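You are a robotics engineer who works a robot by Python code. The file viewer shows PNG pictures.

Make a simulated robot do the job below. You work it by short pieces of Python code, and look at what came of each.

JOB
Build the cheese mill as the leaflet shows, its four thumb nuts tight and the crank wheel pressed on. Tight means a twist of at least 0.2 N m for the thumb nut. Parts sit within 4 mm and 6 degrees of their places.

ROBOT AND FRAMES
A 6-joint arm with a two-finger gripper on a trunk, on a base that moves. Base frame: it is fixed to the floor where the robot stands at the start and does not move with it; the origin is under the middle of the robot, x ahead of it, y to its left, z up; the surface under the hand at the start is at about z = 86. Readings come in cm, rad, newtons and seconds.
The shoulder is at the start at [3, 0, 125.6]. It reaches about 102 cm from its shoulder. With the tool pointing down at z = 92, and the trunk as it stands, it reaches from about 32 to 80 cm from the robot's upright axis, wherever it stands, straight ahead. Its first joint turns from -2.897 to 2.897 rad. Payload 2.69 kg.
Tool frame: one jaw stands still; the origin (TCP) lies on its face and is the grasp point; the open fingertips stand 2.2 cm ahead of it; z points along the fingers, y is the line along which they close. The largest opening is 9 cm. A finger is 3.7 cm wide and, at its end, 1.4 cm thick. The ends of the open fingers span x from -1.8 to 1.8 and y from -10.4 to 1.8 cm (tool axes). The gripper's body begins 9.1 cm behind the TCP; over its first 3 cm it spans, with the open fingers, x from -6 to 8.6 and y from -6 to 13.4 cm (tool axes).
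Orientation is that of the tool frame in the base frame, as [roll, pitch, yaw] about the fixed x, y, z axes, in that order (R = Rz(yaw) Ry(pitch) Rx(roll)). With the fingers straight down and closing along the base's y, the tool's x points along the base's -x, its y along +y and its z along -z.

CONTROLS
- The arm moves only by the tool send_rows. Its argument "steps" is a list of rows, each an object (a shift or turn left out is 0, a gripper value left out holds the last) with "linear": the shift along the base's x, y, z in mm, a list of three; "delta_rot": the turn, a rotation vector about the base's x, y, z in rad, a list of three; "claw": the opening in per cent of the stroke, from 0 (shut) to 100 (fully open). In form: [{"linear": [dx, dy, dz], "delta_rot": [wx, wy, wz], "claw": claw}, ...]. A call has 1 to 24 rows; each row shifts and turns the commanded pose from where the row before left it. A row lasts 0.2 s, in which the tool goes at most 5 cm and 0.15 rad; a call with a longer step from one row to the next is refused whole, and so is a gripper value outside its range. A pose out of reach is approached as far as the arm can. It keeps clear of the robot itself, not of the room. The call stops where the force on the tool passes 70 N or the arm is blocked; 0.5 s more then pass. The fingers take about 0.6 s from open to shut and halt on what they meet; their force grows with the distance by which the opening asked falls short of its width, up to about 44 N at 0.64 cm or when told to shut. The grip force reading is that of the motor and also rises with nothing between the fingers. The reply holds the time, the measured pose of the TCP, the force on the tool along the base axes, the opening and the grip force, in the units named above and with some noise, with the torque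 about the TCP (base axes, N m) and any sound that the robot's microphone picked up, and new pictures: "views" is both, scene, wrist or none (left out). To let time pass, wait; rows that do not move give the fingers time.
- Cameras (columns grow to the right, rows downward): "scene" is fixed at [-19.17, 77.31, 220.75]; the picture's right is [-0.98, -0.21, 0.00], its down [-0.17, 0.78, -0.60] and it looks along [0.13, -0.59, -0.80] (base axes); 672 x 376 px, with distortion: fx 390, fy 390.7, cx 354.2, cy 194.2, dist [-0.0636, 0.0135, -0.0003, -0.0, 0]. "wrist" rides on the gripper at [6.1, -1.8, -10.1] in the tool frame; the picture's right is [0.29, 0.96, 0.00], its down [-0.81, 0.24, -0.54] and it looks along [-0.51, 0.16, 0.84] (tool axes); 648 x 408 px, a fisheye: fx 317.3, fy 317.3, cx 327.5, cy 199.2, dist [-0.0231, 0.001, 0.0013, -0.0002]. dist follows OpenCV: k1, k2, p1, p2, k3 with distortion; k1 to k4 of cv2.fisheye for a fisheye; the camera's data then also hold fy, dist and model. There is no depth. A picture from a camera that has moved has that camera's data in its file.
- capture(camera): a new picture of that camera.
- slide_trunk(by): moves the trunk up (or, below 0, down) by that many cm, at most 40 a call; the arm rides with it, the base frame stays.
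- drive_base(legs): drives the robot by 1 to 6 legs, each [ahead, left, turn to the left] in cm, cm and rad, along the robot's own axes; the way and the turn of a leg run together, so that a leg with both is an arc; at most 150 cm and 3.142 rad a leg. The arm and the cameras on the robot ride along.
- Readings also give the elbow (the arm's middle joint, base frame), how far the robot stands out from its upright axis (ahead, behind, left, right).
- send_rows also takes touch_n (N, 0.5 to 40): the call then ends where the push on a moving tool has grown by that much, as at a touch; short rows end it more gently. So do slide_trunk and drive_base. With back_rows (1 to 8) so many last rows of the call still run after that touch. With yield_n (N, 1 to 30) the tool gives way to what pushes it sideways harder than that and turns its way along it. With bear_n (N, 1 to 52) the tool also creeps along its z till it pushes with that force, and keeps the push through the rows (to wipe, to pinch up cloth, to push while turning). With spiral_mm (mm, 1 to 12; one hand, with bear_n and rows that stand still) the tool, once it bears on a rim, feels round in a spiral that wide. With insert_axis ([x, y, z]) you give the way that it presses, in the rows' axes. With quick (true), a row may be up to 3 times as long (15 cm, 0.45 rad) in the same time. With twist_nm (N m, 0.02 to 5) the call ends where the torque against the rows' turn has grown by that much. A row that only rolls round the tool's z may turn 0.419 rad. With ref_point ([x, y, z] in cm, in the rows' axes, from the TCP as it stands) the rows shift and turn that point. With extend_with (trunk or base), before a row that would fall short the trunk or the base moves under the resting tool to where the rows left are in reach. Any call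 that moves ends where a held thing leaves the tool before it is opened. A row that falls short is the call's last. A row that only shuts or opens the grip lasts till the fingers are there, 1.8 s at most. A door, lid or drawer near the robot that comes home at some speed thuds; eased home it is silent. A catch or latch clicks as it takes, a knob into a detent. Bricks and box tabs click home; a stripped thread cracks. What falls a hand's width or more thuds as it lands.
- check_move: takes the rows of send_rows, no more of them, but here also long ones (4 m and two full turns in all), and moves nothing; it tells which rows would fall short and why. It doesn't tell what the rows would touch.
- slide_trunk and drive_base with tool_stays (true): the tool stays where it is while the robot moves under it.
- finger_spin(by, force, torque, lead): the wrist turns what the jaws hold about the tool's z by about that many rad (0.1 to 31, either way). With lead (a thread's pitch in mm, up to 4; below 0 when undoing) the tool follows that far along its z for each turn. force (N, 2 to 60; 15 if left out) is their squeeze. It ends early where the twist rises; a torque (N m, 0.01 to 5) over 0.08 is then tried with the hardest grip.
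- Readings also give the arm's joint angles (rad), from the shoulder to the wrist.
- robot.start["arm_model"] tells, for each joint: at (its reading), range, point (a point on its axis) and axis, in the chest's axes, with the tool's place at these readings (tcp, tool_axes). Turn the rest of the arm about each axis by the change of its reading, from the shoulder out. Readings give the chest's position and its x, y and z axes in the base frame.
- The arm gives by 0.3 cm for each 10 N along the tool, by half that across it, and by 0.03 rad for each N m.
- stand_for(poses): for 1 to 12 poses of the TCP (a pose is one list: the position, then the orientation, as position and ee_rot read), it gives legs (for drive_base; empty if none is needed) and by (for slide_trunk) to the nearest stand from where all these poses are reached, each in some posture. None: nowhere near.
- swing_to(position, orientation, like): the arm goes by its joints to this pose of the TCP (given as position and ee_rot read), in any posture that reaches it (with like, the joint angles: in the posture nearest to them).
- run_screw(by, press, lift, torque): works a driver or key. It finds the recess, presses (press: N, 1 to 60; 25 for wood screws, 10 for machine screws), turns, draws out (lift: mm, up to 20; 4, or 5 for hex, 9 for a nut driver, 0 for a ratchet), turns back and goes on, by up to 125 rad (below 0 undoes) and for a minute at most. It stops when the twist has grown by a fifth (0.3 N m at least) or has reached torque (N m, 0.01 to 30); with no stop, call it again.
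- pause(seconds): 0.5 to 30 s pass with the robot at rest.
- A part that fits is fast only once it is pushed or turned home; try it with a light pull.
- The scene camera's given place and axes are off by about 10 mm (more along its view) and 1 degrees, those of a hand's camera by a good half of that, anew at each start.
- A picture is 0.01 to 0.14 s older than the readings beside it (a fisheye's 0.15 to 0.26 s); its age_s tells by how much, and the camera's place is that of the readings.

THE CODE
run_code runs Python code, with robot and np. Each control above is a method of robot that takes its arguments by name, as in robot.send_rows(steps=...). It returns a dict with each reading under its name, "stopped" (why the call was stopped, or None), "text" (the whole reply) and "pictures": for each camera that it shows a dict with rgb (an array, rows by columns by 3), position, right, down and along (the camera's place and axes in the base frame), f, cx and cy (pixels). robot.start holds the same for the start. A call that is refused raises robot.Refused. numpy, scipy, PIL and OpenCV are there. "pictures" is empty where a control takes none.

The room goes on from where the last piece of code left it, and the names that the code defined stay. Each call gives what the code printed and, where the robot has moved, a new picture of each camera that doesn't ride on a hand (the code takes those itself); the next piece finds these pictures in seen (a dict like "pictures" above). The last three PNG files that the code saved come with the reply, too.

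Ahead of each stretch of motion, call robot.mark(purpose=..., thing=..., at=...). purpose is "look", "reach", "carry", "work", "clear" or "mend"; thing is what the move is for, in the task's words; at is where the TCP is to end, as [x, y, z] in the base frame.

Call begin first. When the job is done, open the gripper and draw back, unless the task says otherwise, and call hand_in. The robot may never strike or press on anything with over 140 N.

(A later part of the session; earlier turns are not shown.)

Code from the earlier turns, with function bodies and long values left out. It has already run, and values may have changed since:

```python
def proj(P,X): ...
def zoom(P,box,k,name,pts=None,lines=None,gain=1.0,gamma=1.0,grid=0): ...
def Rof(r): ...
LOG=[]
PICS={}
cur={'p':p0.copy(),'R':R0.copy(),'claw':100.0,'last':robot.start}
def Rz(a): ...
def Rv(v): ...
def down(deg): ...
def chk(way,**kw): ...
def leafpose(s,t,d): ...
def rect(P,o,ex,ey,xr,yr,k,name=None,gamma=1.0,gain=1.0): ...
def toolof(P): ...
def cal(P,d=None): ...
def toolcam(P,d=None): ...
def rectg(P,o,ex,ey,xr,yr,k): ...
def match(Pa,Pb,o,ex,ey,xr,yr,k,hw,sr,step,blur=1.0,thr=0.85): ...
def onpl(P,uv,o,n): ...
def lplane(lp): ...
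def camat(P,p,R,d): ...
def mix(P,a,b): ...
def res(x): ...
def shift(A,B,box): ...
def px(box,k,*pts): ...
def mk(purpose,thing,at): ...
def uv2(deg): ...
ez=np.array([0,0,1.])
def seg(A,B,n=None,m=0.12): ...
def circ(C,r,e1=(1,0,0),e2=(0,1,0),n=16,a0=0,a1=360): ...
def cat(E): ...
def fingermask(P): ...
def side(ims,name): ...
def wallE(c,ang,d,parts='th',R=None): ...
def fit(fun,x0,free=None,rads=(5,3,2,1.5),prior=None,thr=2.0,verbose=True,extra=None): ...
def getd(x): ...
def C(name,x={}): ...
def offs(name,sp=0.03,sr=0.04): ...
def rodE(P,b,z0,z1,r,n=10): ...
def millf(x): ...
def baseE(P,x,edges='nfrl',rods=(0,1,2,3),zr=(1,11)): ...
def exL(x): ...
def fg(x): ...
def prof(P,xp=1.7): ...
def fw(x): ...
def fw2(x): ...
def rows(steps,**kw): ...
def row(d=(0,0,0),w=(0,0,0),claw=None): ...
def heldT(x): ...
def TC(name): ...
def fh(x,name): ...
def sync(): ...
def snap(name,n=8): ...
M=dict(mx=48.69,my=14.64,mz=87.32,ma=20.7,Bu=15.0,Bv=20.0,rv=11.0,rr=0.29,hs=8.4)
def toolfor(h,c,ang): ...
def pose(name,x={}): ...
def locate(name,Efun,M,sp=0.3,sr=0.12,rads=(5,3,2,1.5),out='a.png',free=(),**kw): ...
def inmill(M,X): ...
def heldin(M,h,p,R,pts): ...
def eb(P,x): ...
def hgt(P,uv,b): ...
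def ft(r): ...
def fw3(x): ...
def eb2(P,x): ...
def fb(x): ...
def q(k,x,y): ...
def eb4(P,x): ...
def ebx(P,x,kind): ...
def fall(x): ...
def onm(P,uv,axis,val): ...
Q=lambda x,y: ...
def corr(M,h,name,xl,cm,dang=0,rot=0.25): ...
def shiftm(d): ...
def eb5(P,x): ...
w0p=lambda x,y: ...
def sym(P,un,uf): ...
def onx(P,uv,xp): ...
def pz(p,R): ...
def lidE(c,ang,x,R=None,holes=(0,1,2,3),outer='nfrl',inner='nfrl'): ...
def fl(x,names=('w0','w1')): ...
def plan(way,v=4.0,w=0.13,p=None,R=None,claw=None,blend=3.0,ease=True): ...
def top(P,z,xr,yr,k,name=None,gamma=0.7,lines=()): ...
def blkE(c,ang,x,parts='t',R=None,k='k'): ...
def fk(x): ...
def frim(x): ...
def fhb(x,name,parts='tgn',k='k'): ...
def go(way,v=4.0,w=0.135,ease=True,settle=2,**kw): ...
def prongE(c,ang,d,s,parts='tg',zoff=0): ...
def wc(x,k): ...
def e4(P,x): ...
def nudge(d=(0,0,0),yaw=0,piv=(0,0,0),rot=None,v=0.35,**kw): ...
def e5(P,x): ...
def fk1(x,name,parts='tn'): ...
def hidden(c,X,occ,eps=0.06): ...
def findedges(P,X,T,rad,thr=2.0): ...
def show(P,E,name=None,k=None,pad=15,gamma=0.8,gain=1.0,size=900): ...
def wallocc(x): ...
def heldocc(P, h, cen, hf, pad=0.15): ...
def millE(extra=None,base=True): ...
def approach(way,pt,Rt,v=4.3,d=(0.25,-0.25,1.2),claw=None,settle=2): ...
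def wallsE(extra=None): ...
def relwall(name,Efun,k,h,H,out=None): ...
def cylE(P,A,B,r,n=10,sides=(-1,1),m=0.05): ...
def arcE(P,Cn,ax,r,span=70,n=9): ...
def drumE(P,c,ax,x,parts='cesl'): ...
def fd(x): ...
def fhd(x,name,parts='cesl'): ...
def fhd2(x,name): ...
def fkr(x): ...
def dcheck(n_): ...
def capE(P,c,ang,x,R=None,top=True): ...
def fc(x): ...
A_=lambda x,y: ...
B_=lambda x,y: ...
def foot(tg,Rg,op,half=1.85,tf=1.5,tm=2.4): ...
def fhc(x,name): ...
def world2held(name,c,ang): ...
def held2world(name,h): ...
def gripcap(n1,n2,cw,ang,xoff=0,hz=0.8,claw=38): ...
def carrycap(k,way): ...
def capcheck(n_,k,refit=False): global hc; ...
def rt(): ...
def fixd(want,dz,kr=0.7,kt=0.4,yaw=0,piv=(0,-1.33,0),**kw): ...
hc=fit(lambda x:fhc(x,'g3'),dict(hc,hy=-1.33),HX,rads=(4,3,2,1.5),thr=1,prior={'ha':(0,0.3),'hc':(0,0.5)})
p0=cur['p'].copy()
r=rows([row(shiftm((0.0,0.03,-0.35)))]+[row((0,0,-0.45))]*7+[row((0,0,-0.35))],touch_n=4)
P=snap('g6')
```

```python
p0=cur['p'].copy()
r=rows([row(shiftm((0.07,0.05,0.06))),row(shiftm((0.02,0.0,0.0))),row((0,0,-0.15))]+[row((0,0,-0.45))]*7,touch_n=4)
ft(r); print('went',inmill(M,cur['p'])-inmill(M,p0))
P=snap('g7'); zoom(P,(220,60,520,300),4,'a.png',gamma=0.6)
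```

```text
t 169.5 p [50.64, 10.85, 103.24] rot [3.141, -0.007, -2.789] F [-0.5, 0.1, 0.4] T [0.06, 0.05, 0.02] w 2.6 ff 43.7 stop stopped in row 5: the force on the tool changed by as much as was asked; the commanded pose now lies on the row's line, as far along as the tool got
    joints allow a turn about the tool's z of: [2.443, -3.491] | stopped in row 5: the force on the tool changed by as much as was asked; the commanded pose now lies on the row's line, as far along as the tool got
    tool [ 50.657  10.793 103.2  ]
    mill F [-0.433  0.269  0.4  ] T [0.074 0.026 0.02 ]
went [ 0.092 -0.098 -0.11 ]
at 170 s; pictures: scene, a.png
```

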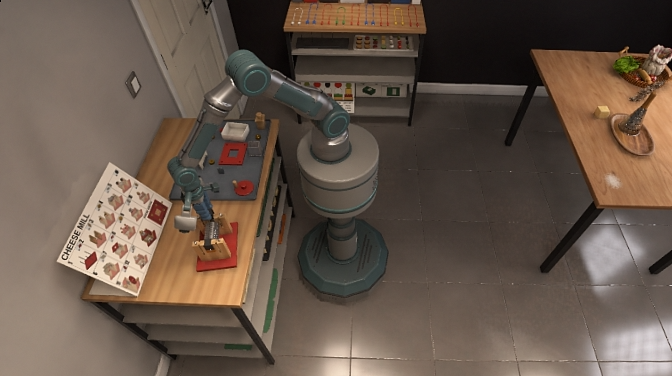

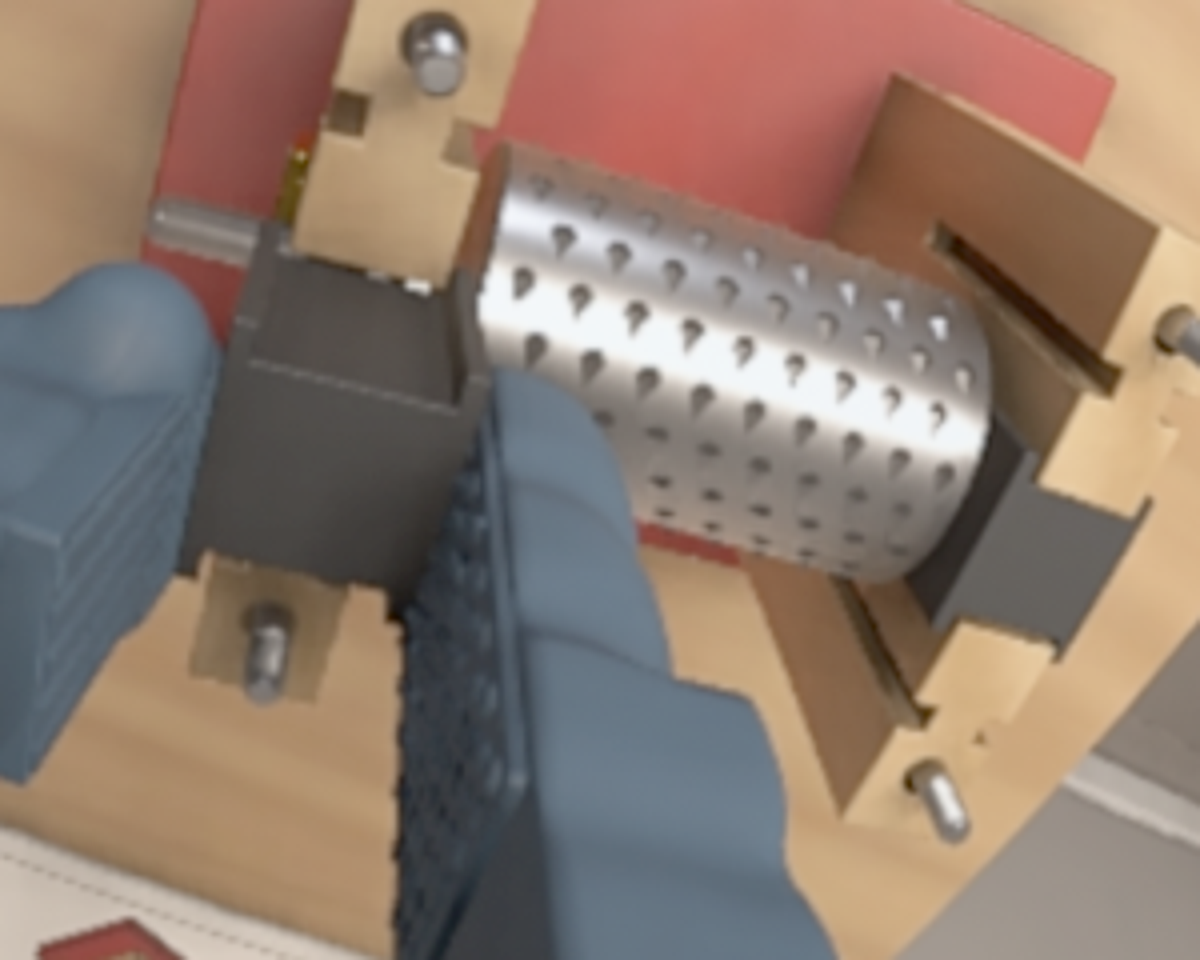

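```python
hc.update(hx=0.44,hy=-1.315,hz=0.85,ha=0.1,hb=0.6,hc=-0.1)
capcheck('g7b','R',refit=True)
side([zoom(PICS[n],(270,105,350,165),7,None,gamma=0.5) for n in ('g6b','g7b')],'c.png')
```

```text
hx=0.477(0.02) hy=-1.311(0.01) hz=0.776(0.03) ha=0.445(0.34) hb=1.045(0.22) hc=-0.214(0.24) | n [41] med 0.25
held bottom - slot mouth [-0.055  0.004 -0.07 ] angles [-0.311  1.259 -0.224] walls [-0.061  5.467  0.076 -0.142 -5.481  0.182] off [-0.145 -0.036 -0.013  0.105 -0.06   0.037]
at 170 s; pictures: b.png, a.png, c.png
```

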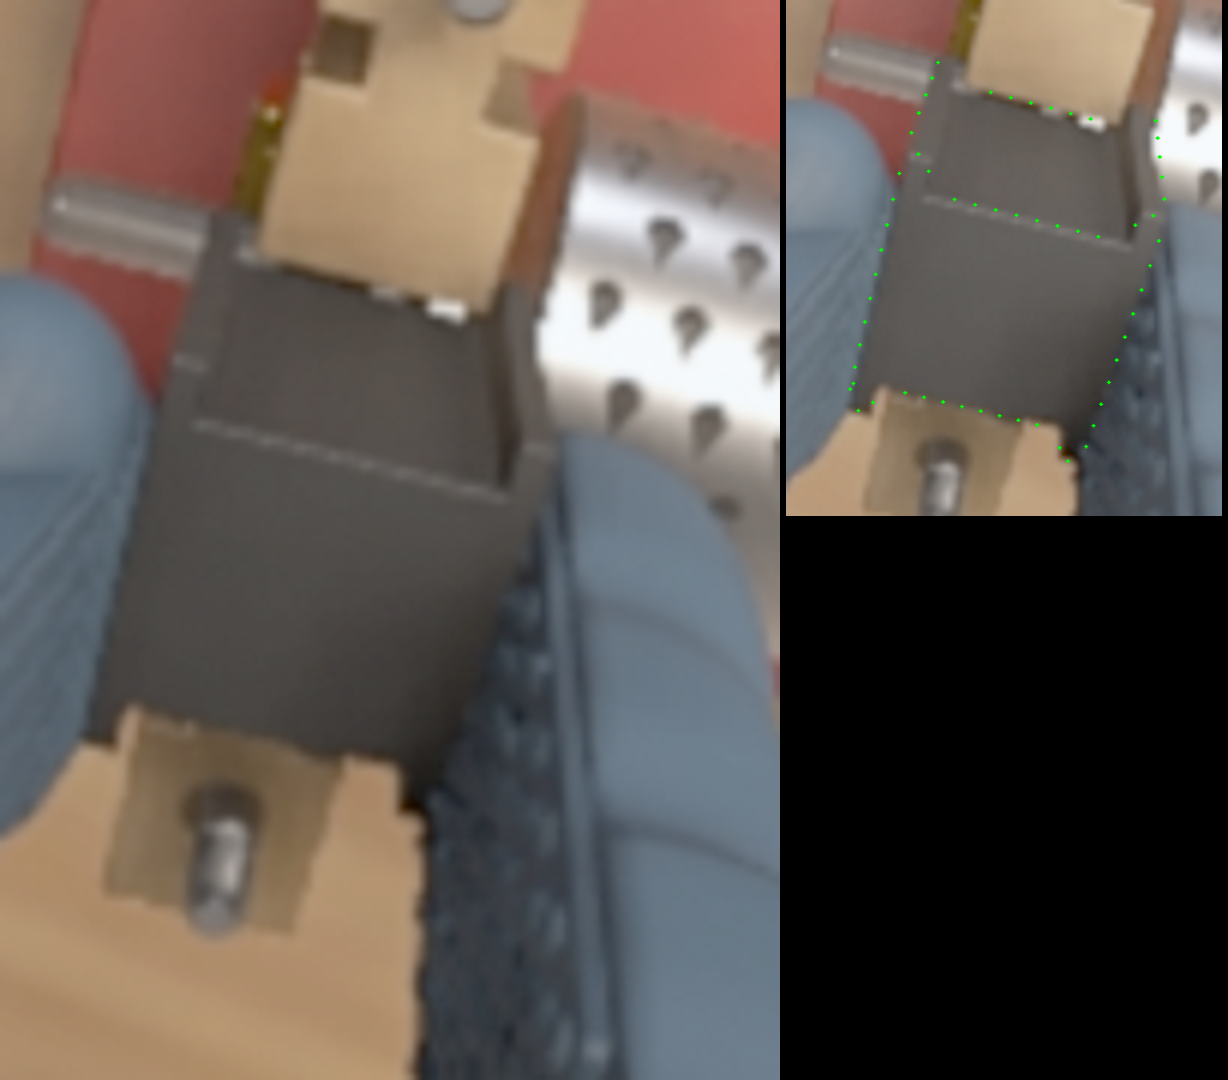

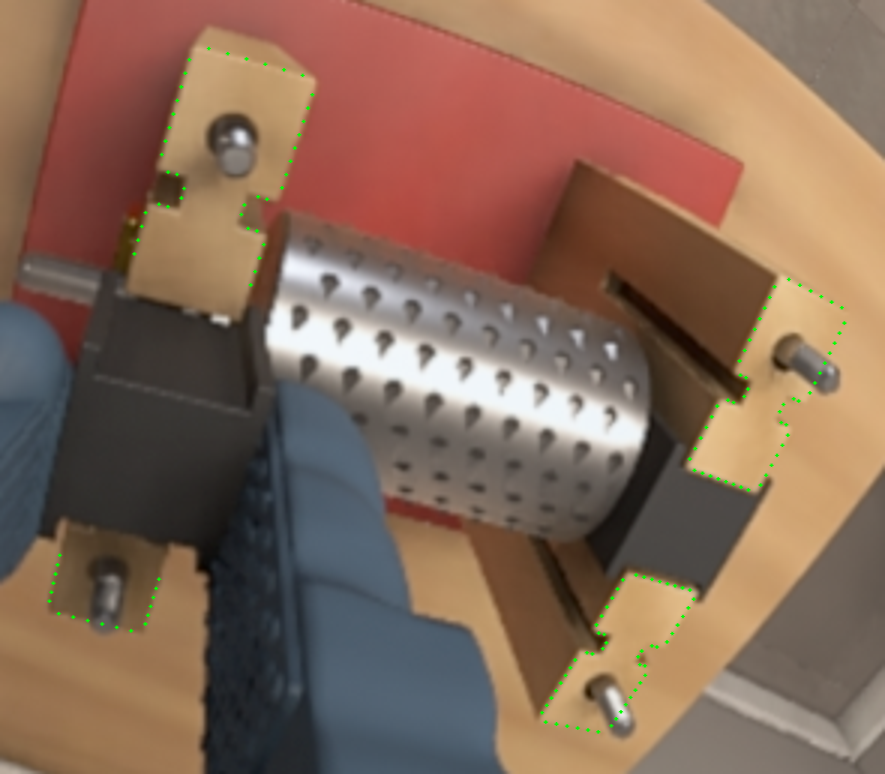

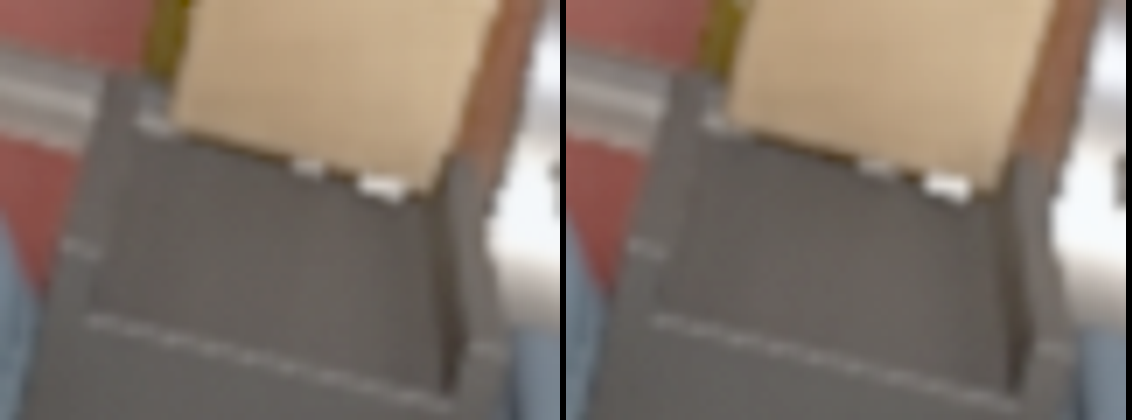

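```python
p0=cur['p'].copy()
mk('work','bearing cap',p0-ez*2.9)
r=rows([row(),row()],bear_n=5,spiral_mm=1.5)
ft(r); print('went',inmill(M,cur['p'])-inmill(M,p0))
P=snap('g8'); zoom(P,(220,60,520,300),4,'a.png',gamma=0.6)
```

```text
t 174.9 p [50.51, 10.86, 100.63] rot [-3.126, -0.013, -2.791] F [-0.9, -0.5, -1.0] T [0.06, 0.01, 0.03] w 2.6 ff 44.0 stop stopped in row 2: it sank and bears again, or is held from two sides; the commanded pose is now the measured one
    mean force: [-0.19, 1.21, 1.53] | joints allow a turn about the tool's z of: [2.443, -3.491] | the tool went since the first touch: [-0.05, 0.11, -2.72] | stopped in row 2: it sank and bears again, or is held from two sides; the commanded pose is now the measured one
    tool [ 50.577  10.87  100.618]
    mill F [0.246 1.2   1.53 ] T [ 0.06  -0.012  0.03 ]
went [-0.048  0.101 -2.582]
at 175 s; pictures: scene, a.png
```

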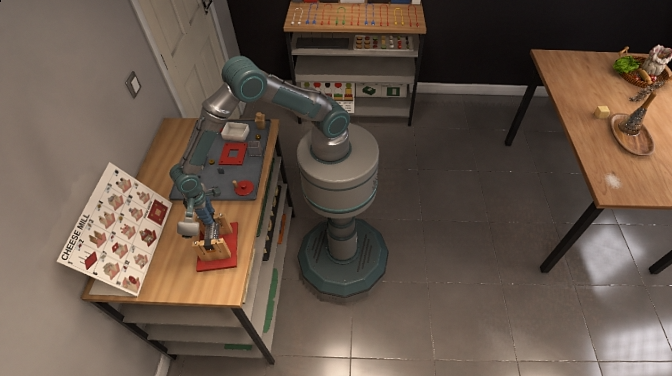

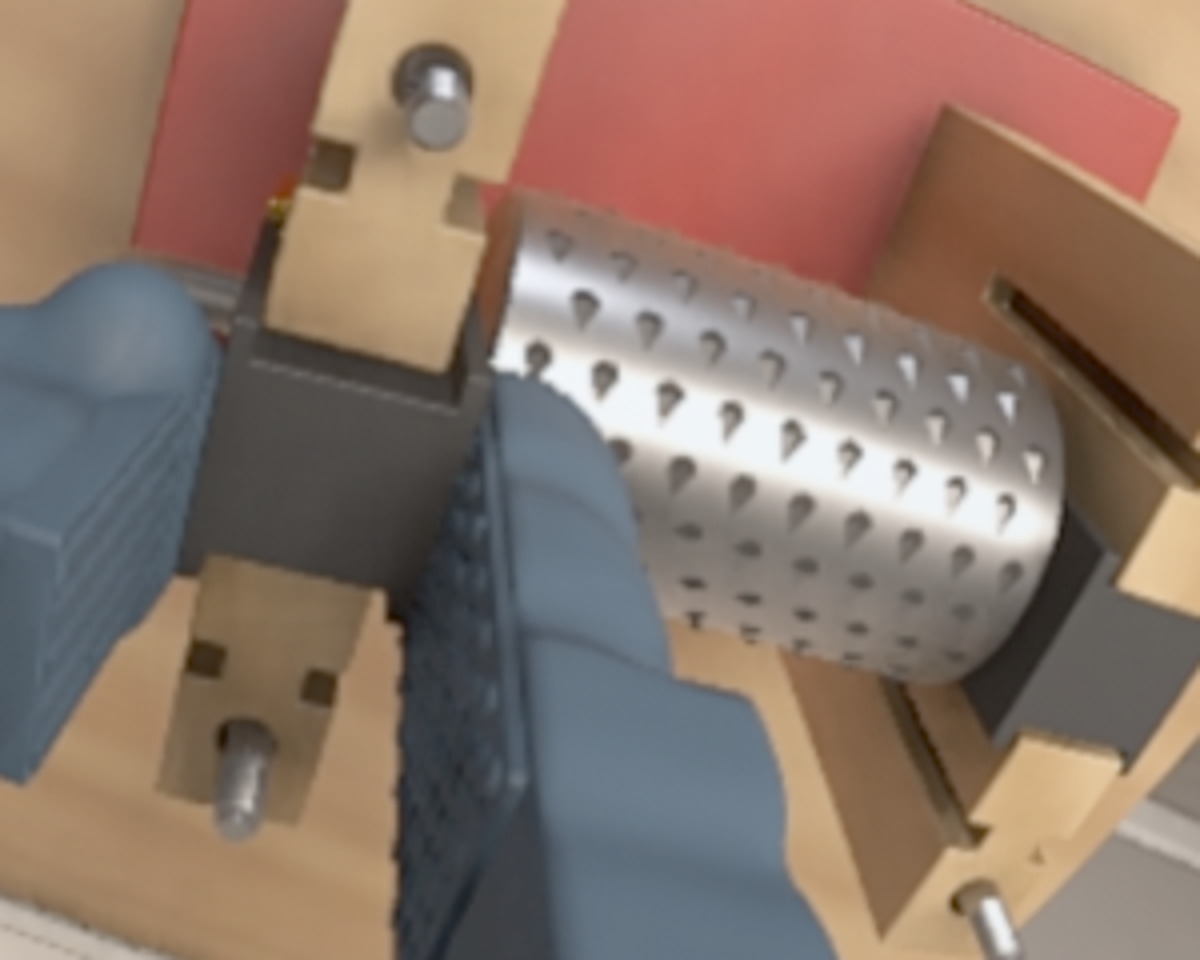

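```python
p0=cur['p'].copy()
mk('clear','bearing cap',p0+ez*4.5)
r=rows([row(shiftm((0,0.0,0.12)),claw=38),row(shiftm((0,0.15,0.1))),row((0,0,0.8)),row((0,0,1.8)),row((0,0,1.2)),row((0,0,0.4)),row(),row()])
P=snap('g9'); zoom(P,(220,40,520,300),4,'a.png',gamma=0.6); zoom(P,(0,0,648,408),2,'b.png',gamma=0.7)
```

```text
t 176.6 p [50.51, 10.94, 104.93] rot [-3.126, -0.013, -2.791] F [-0.4, 0.5, -0.6] T [0.01, 0.02, 0.0] w 3.4 ff 0.0 stop None
    mean force: [0.05, 0.08, 0.05] | joints allow a turn about the tool's z of: [2.443, -3.491]
    tool [ 50.564  10.987 104.908]
at 177 s; pictures: scene, a.png, b.png
```

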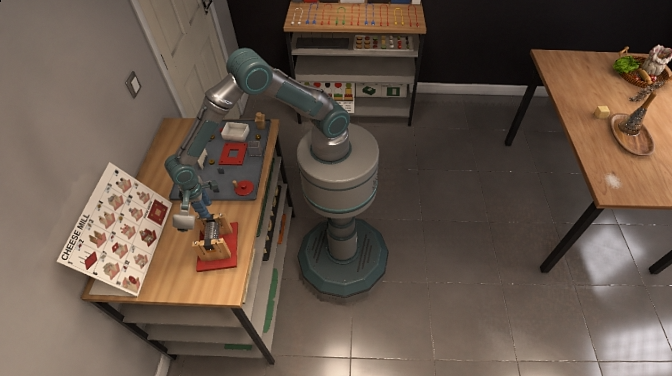

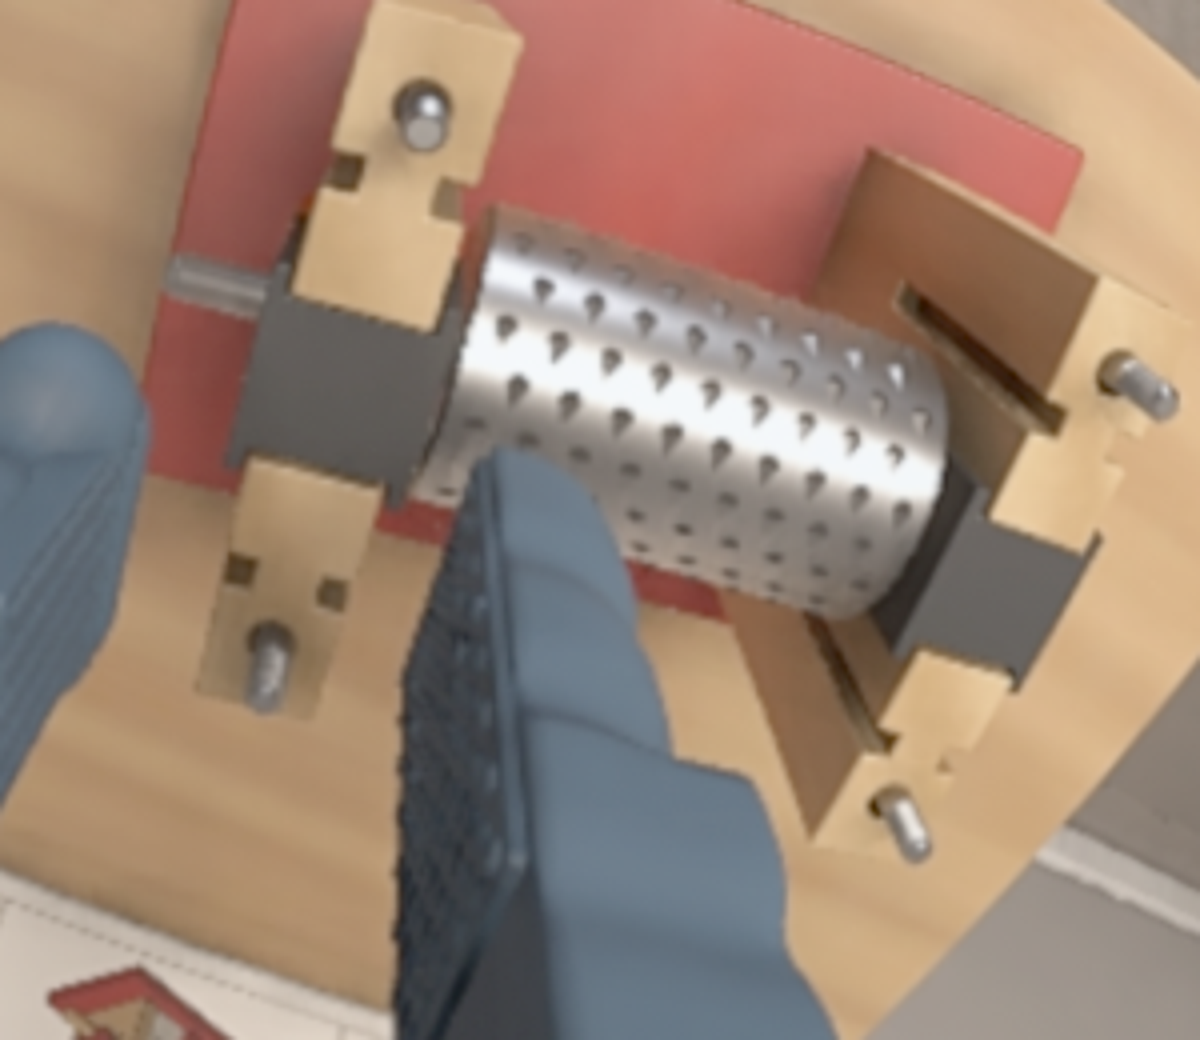

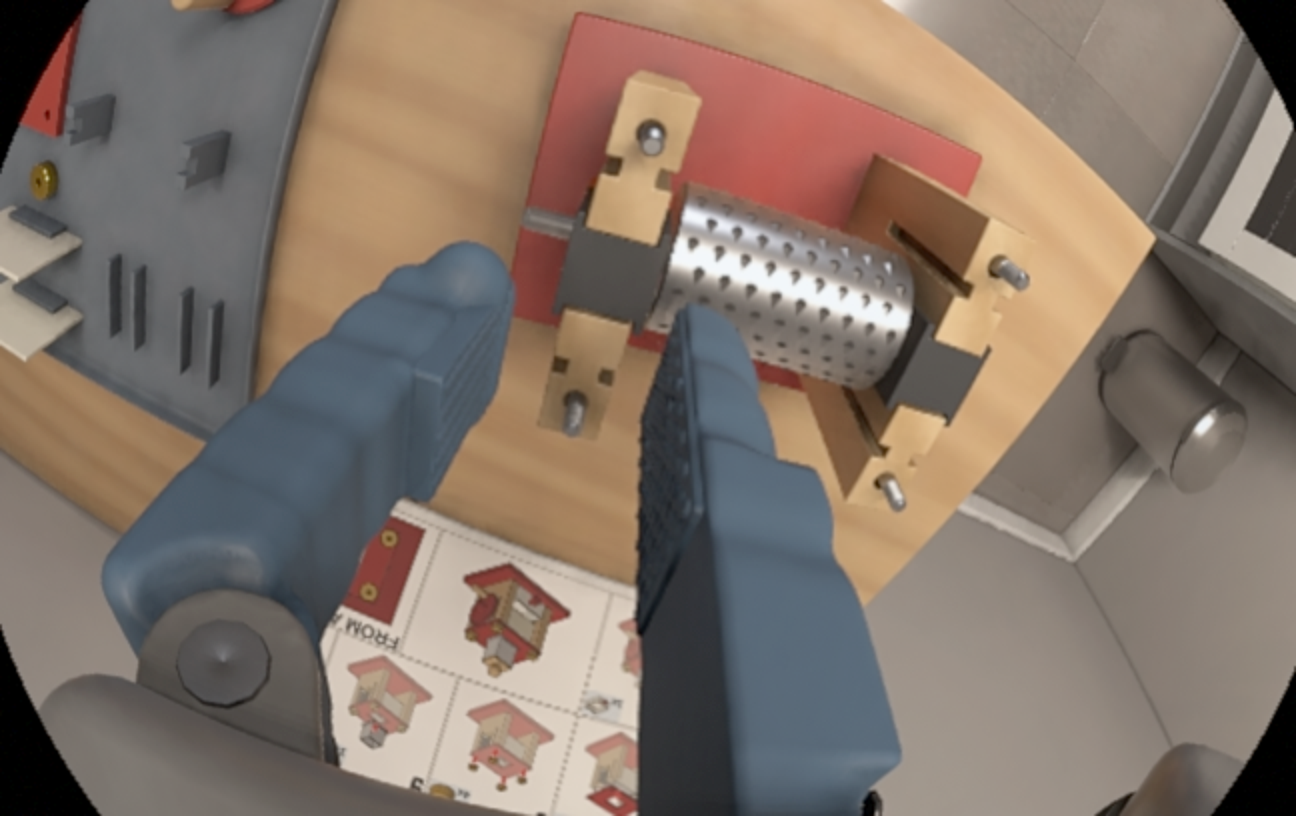

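```python
print(list(PICS))
pe=np.array([[72.65,-21.0,92.5],[74.8,-30.7,92.5],[78.7,-19.9,92.5],[80.7,-29.45,92.5],[72.65,-21.0,86.5],[74.8,-30.7,86.5],[78.7,-19.9,86.5],[80.7,-29.45,86.5]])
for n in PICS:
    try:
        P=C(n); uv=proj(P,pe); ok=((uv[:,0]>0)&(uv[:,0]<648)&(uv[:,1]>0)&(uv[:,1]<408)).sum()
        if ok>=6: print(n,np.round(P['position'],1),ok,np.round(uv.min(0)),np.round(uv.max(0)))
    except Exception as e: print(n,'x',e)
```

```text
['w0', 'w1', 'l1', 'l2', 'l3', 'a1', 'a2', 'a3', 'a4', 'a5', 'a6', 'a7', 'a8', 'a9', 'a10', 'b1', 'b2', 'b3', 'b4', 'b5', 'b6', 'b7', 'b8', 'b9', 'c0', 'c1', 'c2', 'c3', 'c4', 'c5', 'c6', 'c7', 'c8', 'c9', 'd1', 'd2', 'd3', 'd4', 'd5', 'd6', 'd7', 'd8', 'e1', 'e2', 'e3', 'e4', 'e5', 'e6', 'e7', 'f1', 'f2', 'f3', 'f4', 'f5', 'f6', 'f7', 'g1', 'g2', 'g3', 'g4', 'g5', 'g6', 'g6b', 'g7', 'g7b', 'g8', 'g9']
w0 [ 37.3 -31.8 123.2] 8 [262. 269.] [328. 324.]
w1 [ 49.9  -4.8 121.7] 8 [ 90. 167.] [172. 231.]
a1 [ 66.4  -9.7 114.3] 8 [61. 28.] [183. 116.]
a2 [ 66.1 -10.2 103.1] 6 [-38.  55.] [115. 198.]
a3 [ 66.1 -10.4 102.8] 6 [-39.  56.] [116. 202.]
b1 [ 67.7 -16.8 113.9] 8 [114.  36.] [255. 139.]
b2 [ 67.4 -17.  102.6] 8 [ 8. 61.] [213. 240.]
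b3 [ 67.5 -17.3 102.4] 8 [ 7. 62.] [217. 244.]
b4 [ 44.5   6.  118. ] 6 [-15.  98.] [ 49. 171.]
b5 [ 44.6   5.7 117. ] 6 [-19. 101.] [ 45. 175.]
b6 [ 44.5   5.9 116.9] 6 [-20. 101.] [ 44. 175.]
c0 [ 55.  -24.6 117.5] 8 [147. 144.] [256. 247.]
c1 [ 82.5 -49.2 104.6] 8 [311. 280.] [396. 394.]
c2 [ 82.6 -48.9  99.8] 6 [306. 327.] [403. 440.]
d1 [ 84.7 -42.8 102.3] 8 [376. 232.] [495. 389.]
d2 [ 81.8 -42.  100.9] 8 [334. 237.] [462. 403.]
d3 [ 78.3 -40.9 101.5] 8 [311. 202.] [454. 388.]
d4 [ 79.9 -41.9  99.5] 6 [294. 249.] [433. 419.]
d5 [ 80.2 -41.9  99.6] 6 [299. 248.] [438. 419.]
f1 [ 53.8 -30.7 104. ] 6 [-42.  73.] [ 87. 237.]
g1 [ 46.2 -35.1 106.2] 8 [ 24. 210.] [134. 329.]
g2 [ 46.1 -35.  101.2] 7 [ -0. 242.] [115. 365.]
g3 [ 46.3 -35.3 101.2] 8 [  4. 242.] [120. 365.]
g9 [ 45.    6.9 115.8] 6 [-23. 103.] [ 40. 177.]
at 177 s; pictures: none, as the robot has not moved
```

```python
side([zoom(C('b2'),(0,40,230,260),4,None,gamma=0.9),zoom(C('b1'),(100,20,280,160),5,None,gamma=0.9)],'a.png')
side([zoom(C('d3'),(290,180,480,408),4,None,gamma=0.9),zoom(C('d1'),(360,210,520,408),5,None,gamma=0.9)],'b.png')
side([zoom(C('c0'),(130,125,280,265),6,None,gamma=0.9),zoom(C('a1'),(45,10,200,130),5,None,gamma=0.9)],'c.png')
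```

```text
at 177 s; pictures: a.png, b.png, c.png
```

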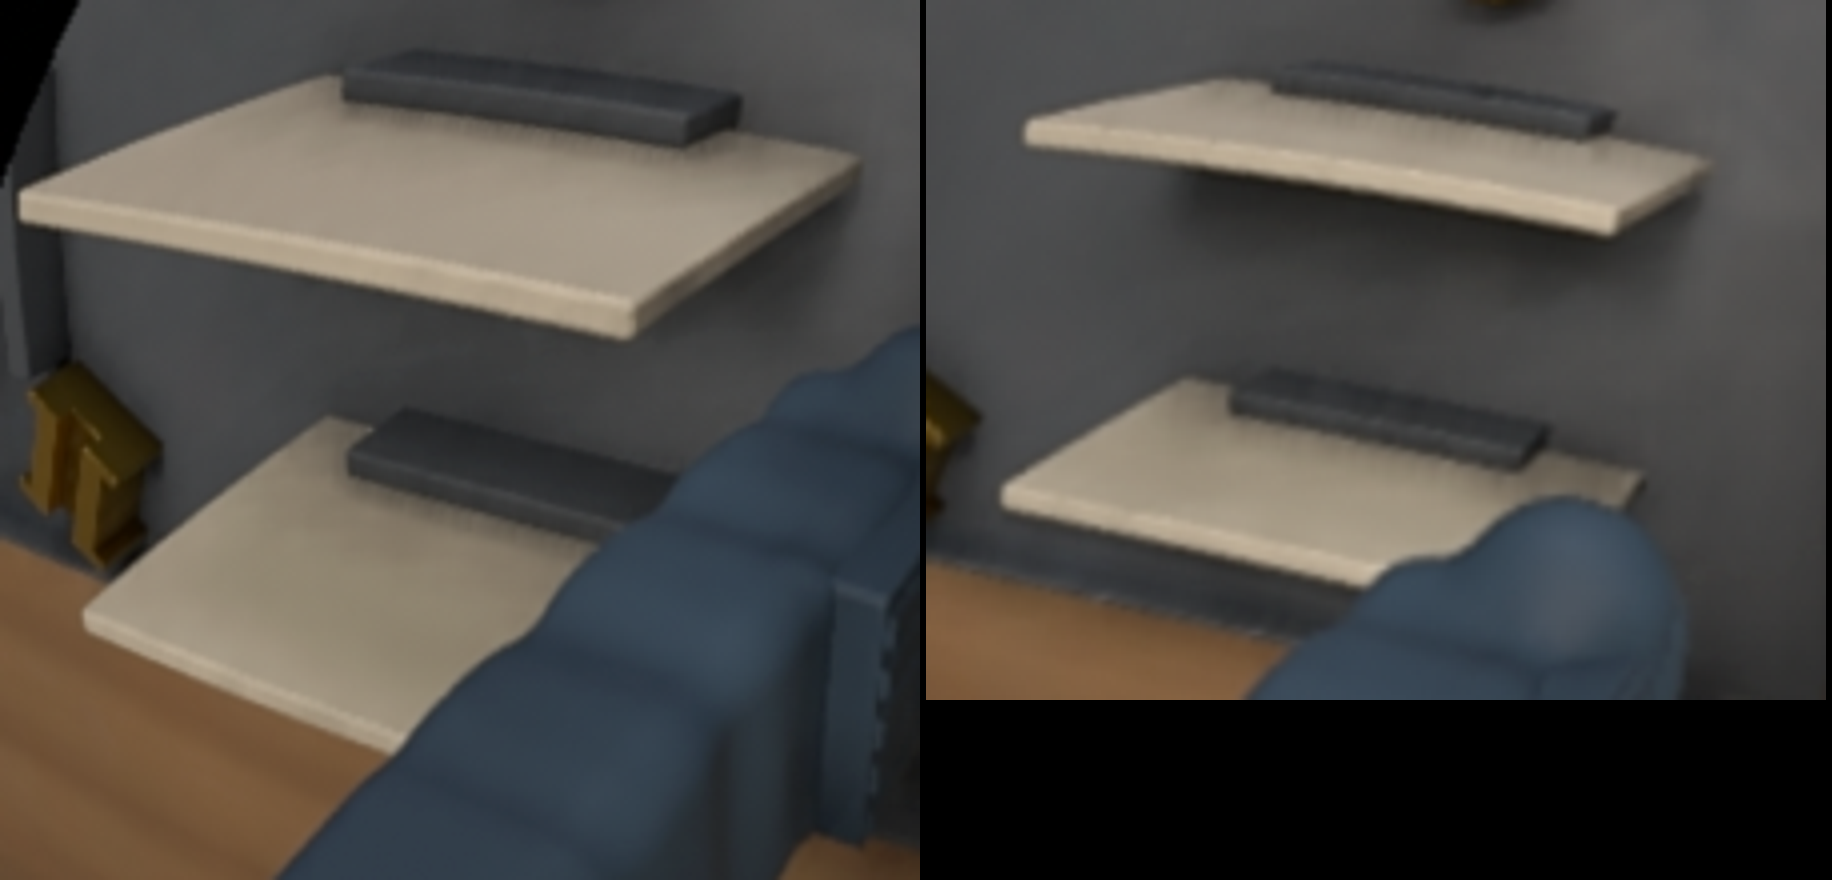

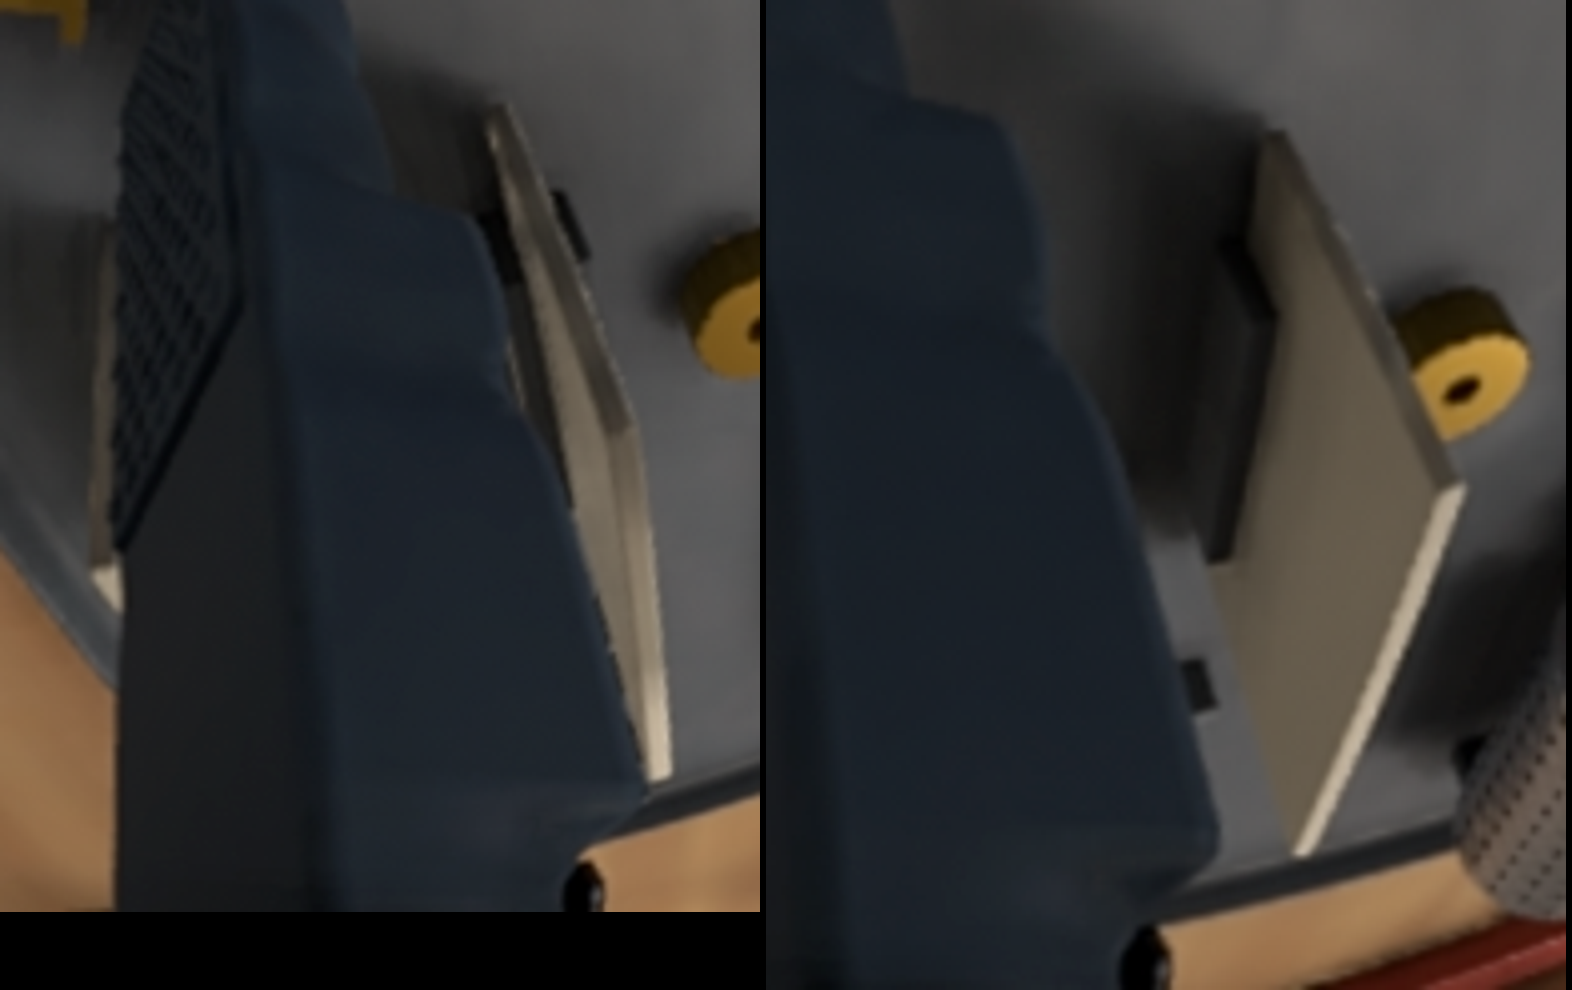

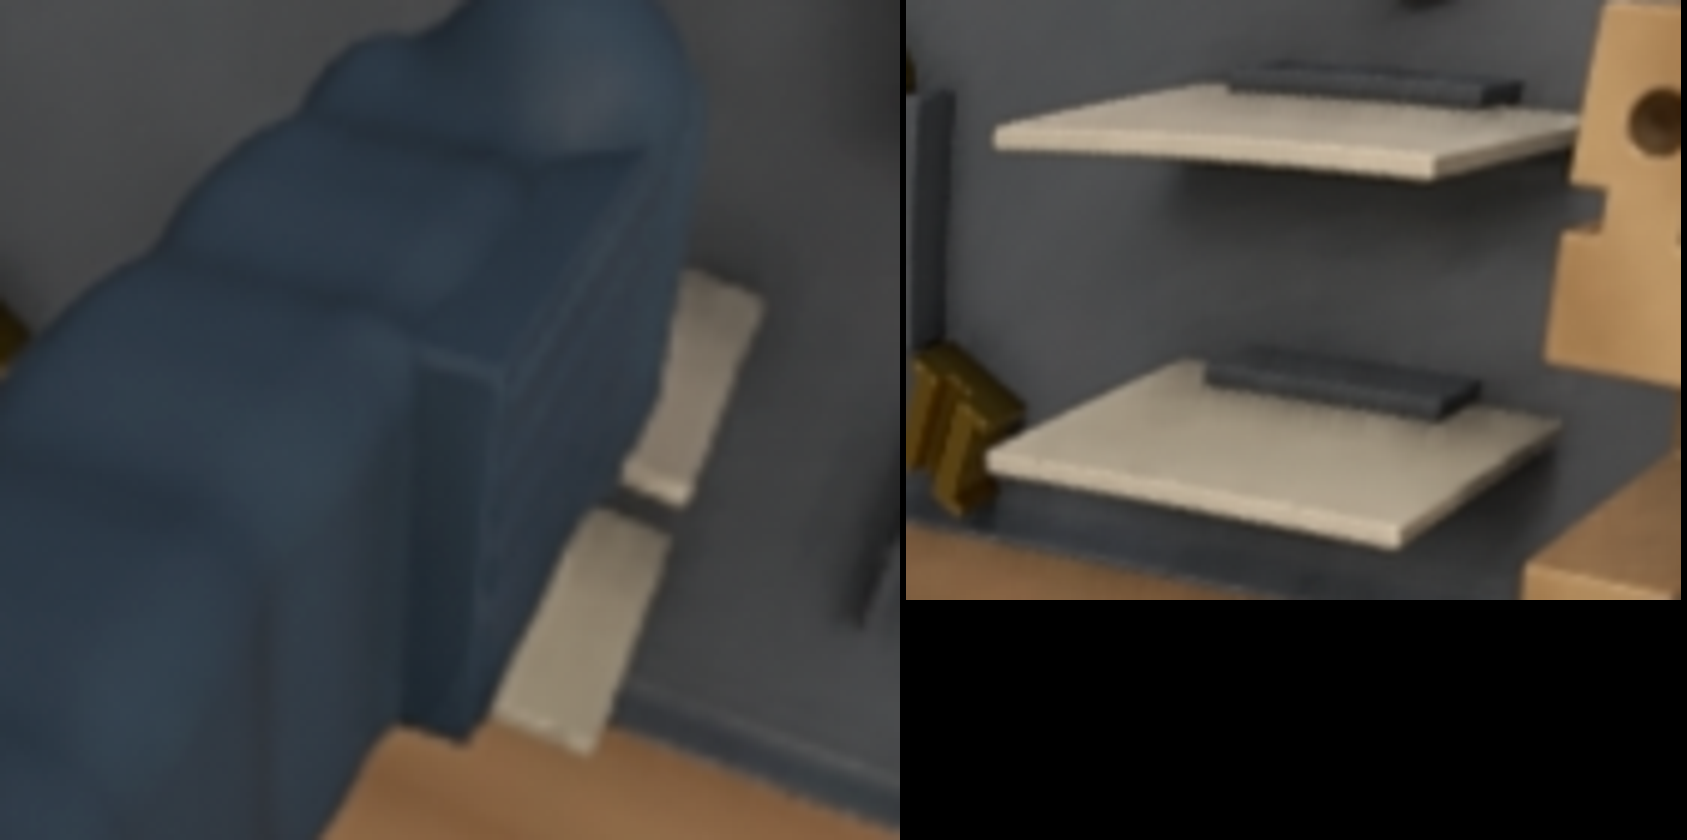

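```python
import itertools
def boxE(P,c,R,dims,mode='sil',n=8,skip=None,m=0.08):
    "edges of a box seen from P: silhouette or all visible ones; fixed point count: hidden edges are sent far away"
    h=np.array(dims)/2; cam=(P['position']-c)@R; E=[]
    for ax in range(3):
        a,b=[i for i in range(3) if i!=ax]
        for sa,sb in itertools.product((-1,1),(-1,1)):
            va=cam[a]*sa>h[a]; vb=cam[b]*sb>h[b]
            E.append((ax,a,sa,b,sb,(va!=vb) if mode=='sil' else (va or vb)))
    return E
def boxsel(P,c,R,dims,mode='sil',skip=None):
    return [e[:5] for e in boxE(P,c,R,dims,mode) if e[5] and not (skip and skip(e))]
def boxedges(sel,c,R,dims,dens=1.3,m=0.08,nn=None):
    h=np.array(dims)/2; E=[]
    for i,(ax,a,sa,b,sb) in enumerate(sel):
        p=np.zeros(3); p[a]=sa*h[a]; p[b]=sb*h[b]; A=p.copy(); B=p.copy(); A[ax]=-h[ax]; B[ax]=h[ax]
        n=nn[ax]
        if n: E.append(seg(c+R@A,c+R@B,n,m if n>1 else 0.5))
    return E
def panpose(x,k):
    R=Rz(np.radians(x[k+'a']))@Rv(np.radians([0,x[k+'l'],0])); c=np.array([x[k+'x'],x[k+'y'],x['pz']])+R@[0,0,-x['PH']/2]; return c,R
PN={'1x':73.72,'1y':-25.85,'1a':12.5,'1l':0,'2x':79.7,'2y':-24.7,'2a':12,'2l':0,'pz':92.5,'PH':6.1,'PL':9.8,'PT':0.3}
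views={'b2':'12','b1':'12','a1':'12','d1':'1','d3':'1'}
SEL={}
for n in views:
    for k in views[n]:
        c,R=panpose(PN,k); SEL[n,k]=boxsel(C(n),c,R,(PN['PT'],PN['PL'],PN['PH']),skip=lambda e:e[0]==1 and e[4]==-1)
def fpn(x):
    out=[]
    for n in views:
        P=C(n,x); E=[]
        for k in views[n]:
            c,R=panpose(x,k); d=(x['PT'],x['PL'],x['PH']); E+=boxedges(SEL[n,k],c,R,d,nn=(1,12,8))
            if n in('b2','b1','a1'):
                for s in(-1,1): E.append(seg(c+R@[-d[0]/2,s*4.6,-d[2]/2],c+R@[-d[0]/2,s*3.3,-d[2]/2],3))
        out.append((P,E))
    return out
pr={}
for n in views: pr.update(offs(n,0.06,0.08))
x0=dict(PN,**{k:0 for k in pr})
x1=fit(fpn,x0,['1x','1y','1a','2x','2y','2a','pz','PL'],rads=(6,4,3))
x1=fit(fpn,x1,rads=(3,2,1.5),prior=pr,verbose=False); print({k:round(x1[k],3) for k in PN})
o=fpn(x1); side([show(*o[0],size=800),show(*o[1],size=800)],'a.png'); side([show(*o[2],size=700),show(*o[3],size=700),show(*o[4],size=700)],'b.png')
```

```text
1x=73.689(0.01) 1y=-25.614(0.01) 1a=11.916(0.07) 2x=79.561(0.01) 2y=-24.522(0.02) 2a=12.187(0.12) pz=92.974(0.01) PL=9.568(0.03) | n [42, 61, 71, 28, 22] med 0.47
{'1x': 73.697, '1y': -25.568, '1a': 12.047, '1l': -0.042, '2x': 79.544, '2y': -24.393, '2a': 12.174, '2l': 0.01, 'pz': 92.978, 'PH': 6.428, 'PL': 9.619, 'PT': 0.37}
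at 177 s; pictures: a.png, b.png
```

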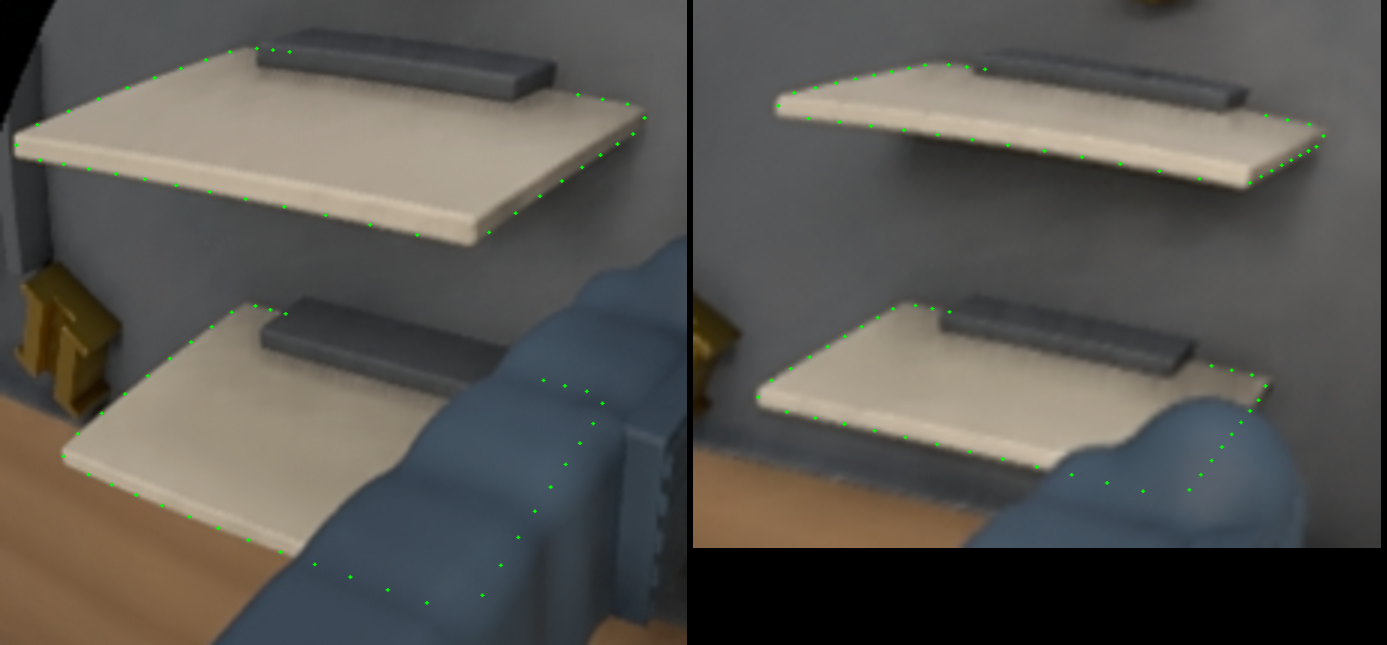

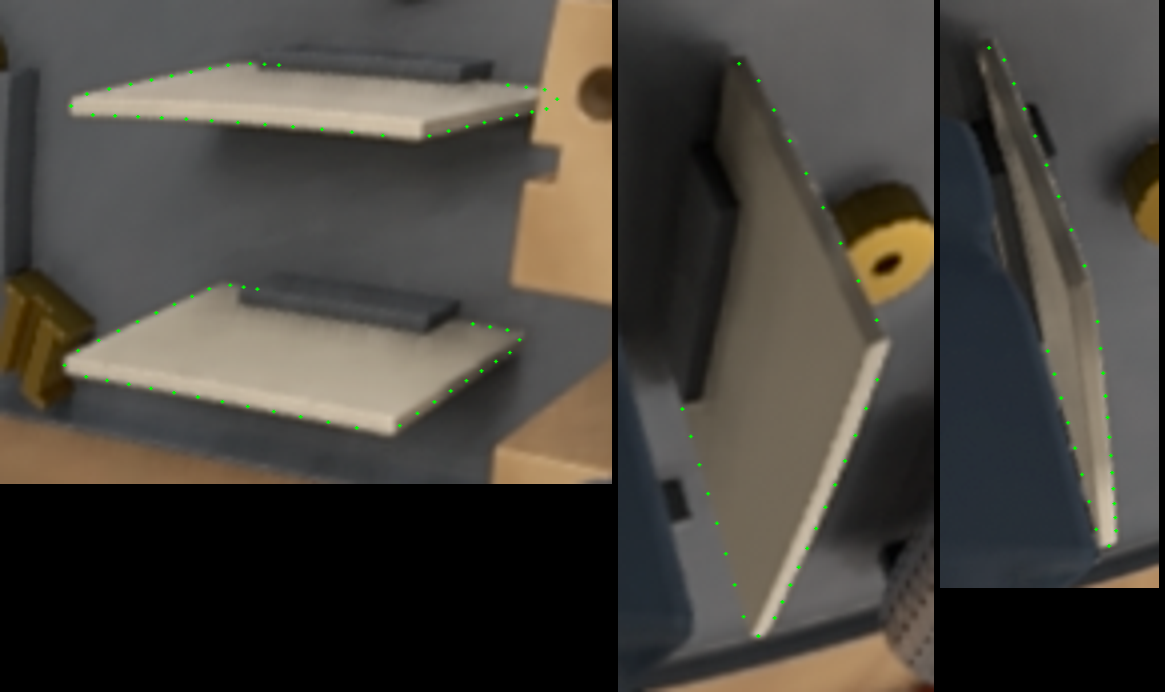

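```python
PN={k:x1[k] for k in PN}
def panH(x,sel=None):
    t,R=heldT(x); return t+R@[0,0,-PN['PH']/2],R,(PN['PL'],PN['PT'],PN['PH'])
def fhp(name,h0,mode='sil',skip=None):
    T=TC(name); sel=boxsel(T,*panH(h0),mode=mode,skip=skip)
    return lambda x:[(T,boxedges(sel,*panH(x),nn=(22,1,12),m=0.04))]
ang=102.1; uc,vc=uv2(ang); pc=np.array([PN['1x'],PN['1y'],PN['pz']])
tg=pc+vc*(0.185+0.55)-ez*0.7
way=[(cur['p']+[3,-5,1.0],down(32),30),(tg+[-3,5,8],down(ang-8),22),(tg+[0,0,5],down(ang),22),(tg+[0,0,3.6],down(ang))]
chk(way+[(tg,None)])
mk('reach','panel',tg)
go(way,settle=2)
P=snap('h1'); h=world2held('h1',pc,ang); print(h)
f=fhp('h1',h); side([show(*f(h)[0],size=800),zoom(P,(0,0,648,408),1,None)],'a.png')
```

```text
every row is in reach
t 180.8 p [73.03, -25.67, 95.99] rot [3.139, 0.003, -1.364] F [-0.7, -0.1, 0.6] T [0.01, -0.01, -0.02] w 1.97 ff 0.1 stop None
    mean force: [0.13, 0.08, 0.13] | joints allow a turn about the tool's z of: [4.712, -1.222]
    tool [ 73.1   -25.616  95.943] err [0.12 0.11 0.07] [ 0.16  0.17 -0.22] q [-0.087, 0.805, 0.0, 1.623, 0.003, 0.714, -1.691]
{'hx': 0.08547401570902209, 'hy': -0.6011176508781536, 'hz': 2.9635964732871933, 'ha': 0.13549162471947224, 'hb': 0.19003850178281284, 'hc': -0.21563603756335478}
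at 181 s; pictures: scene, a.png
```

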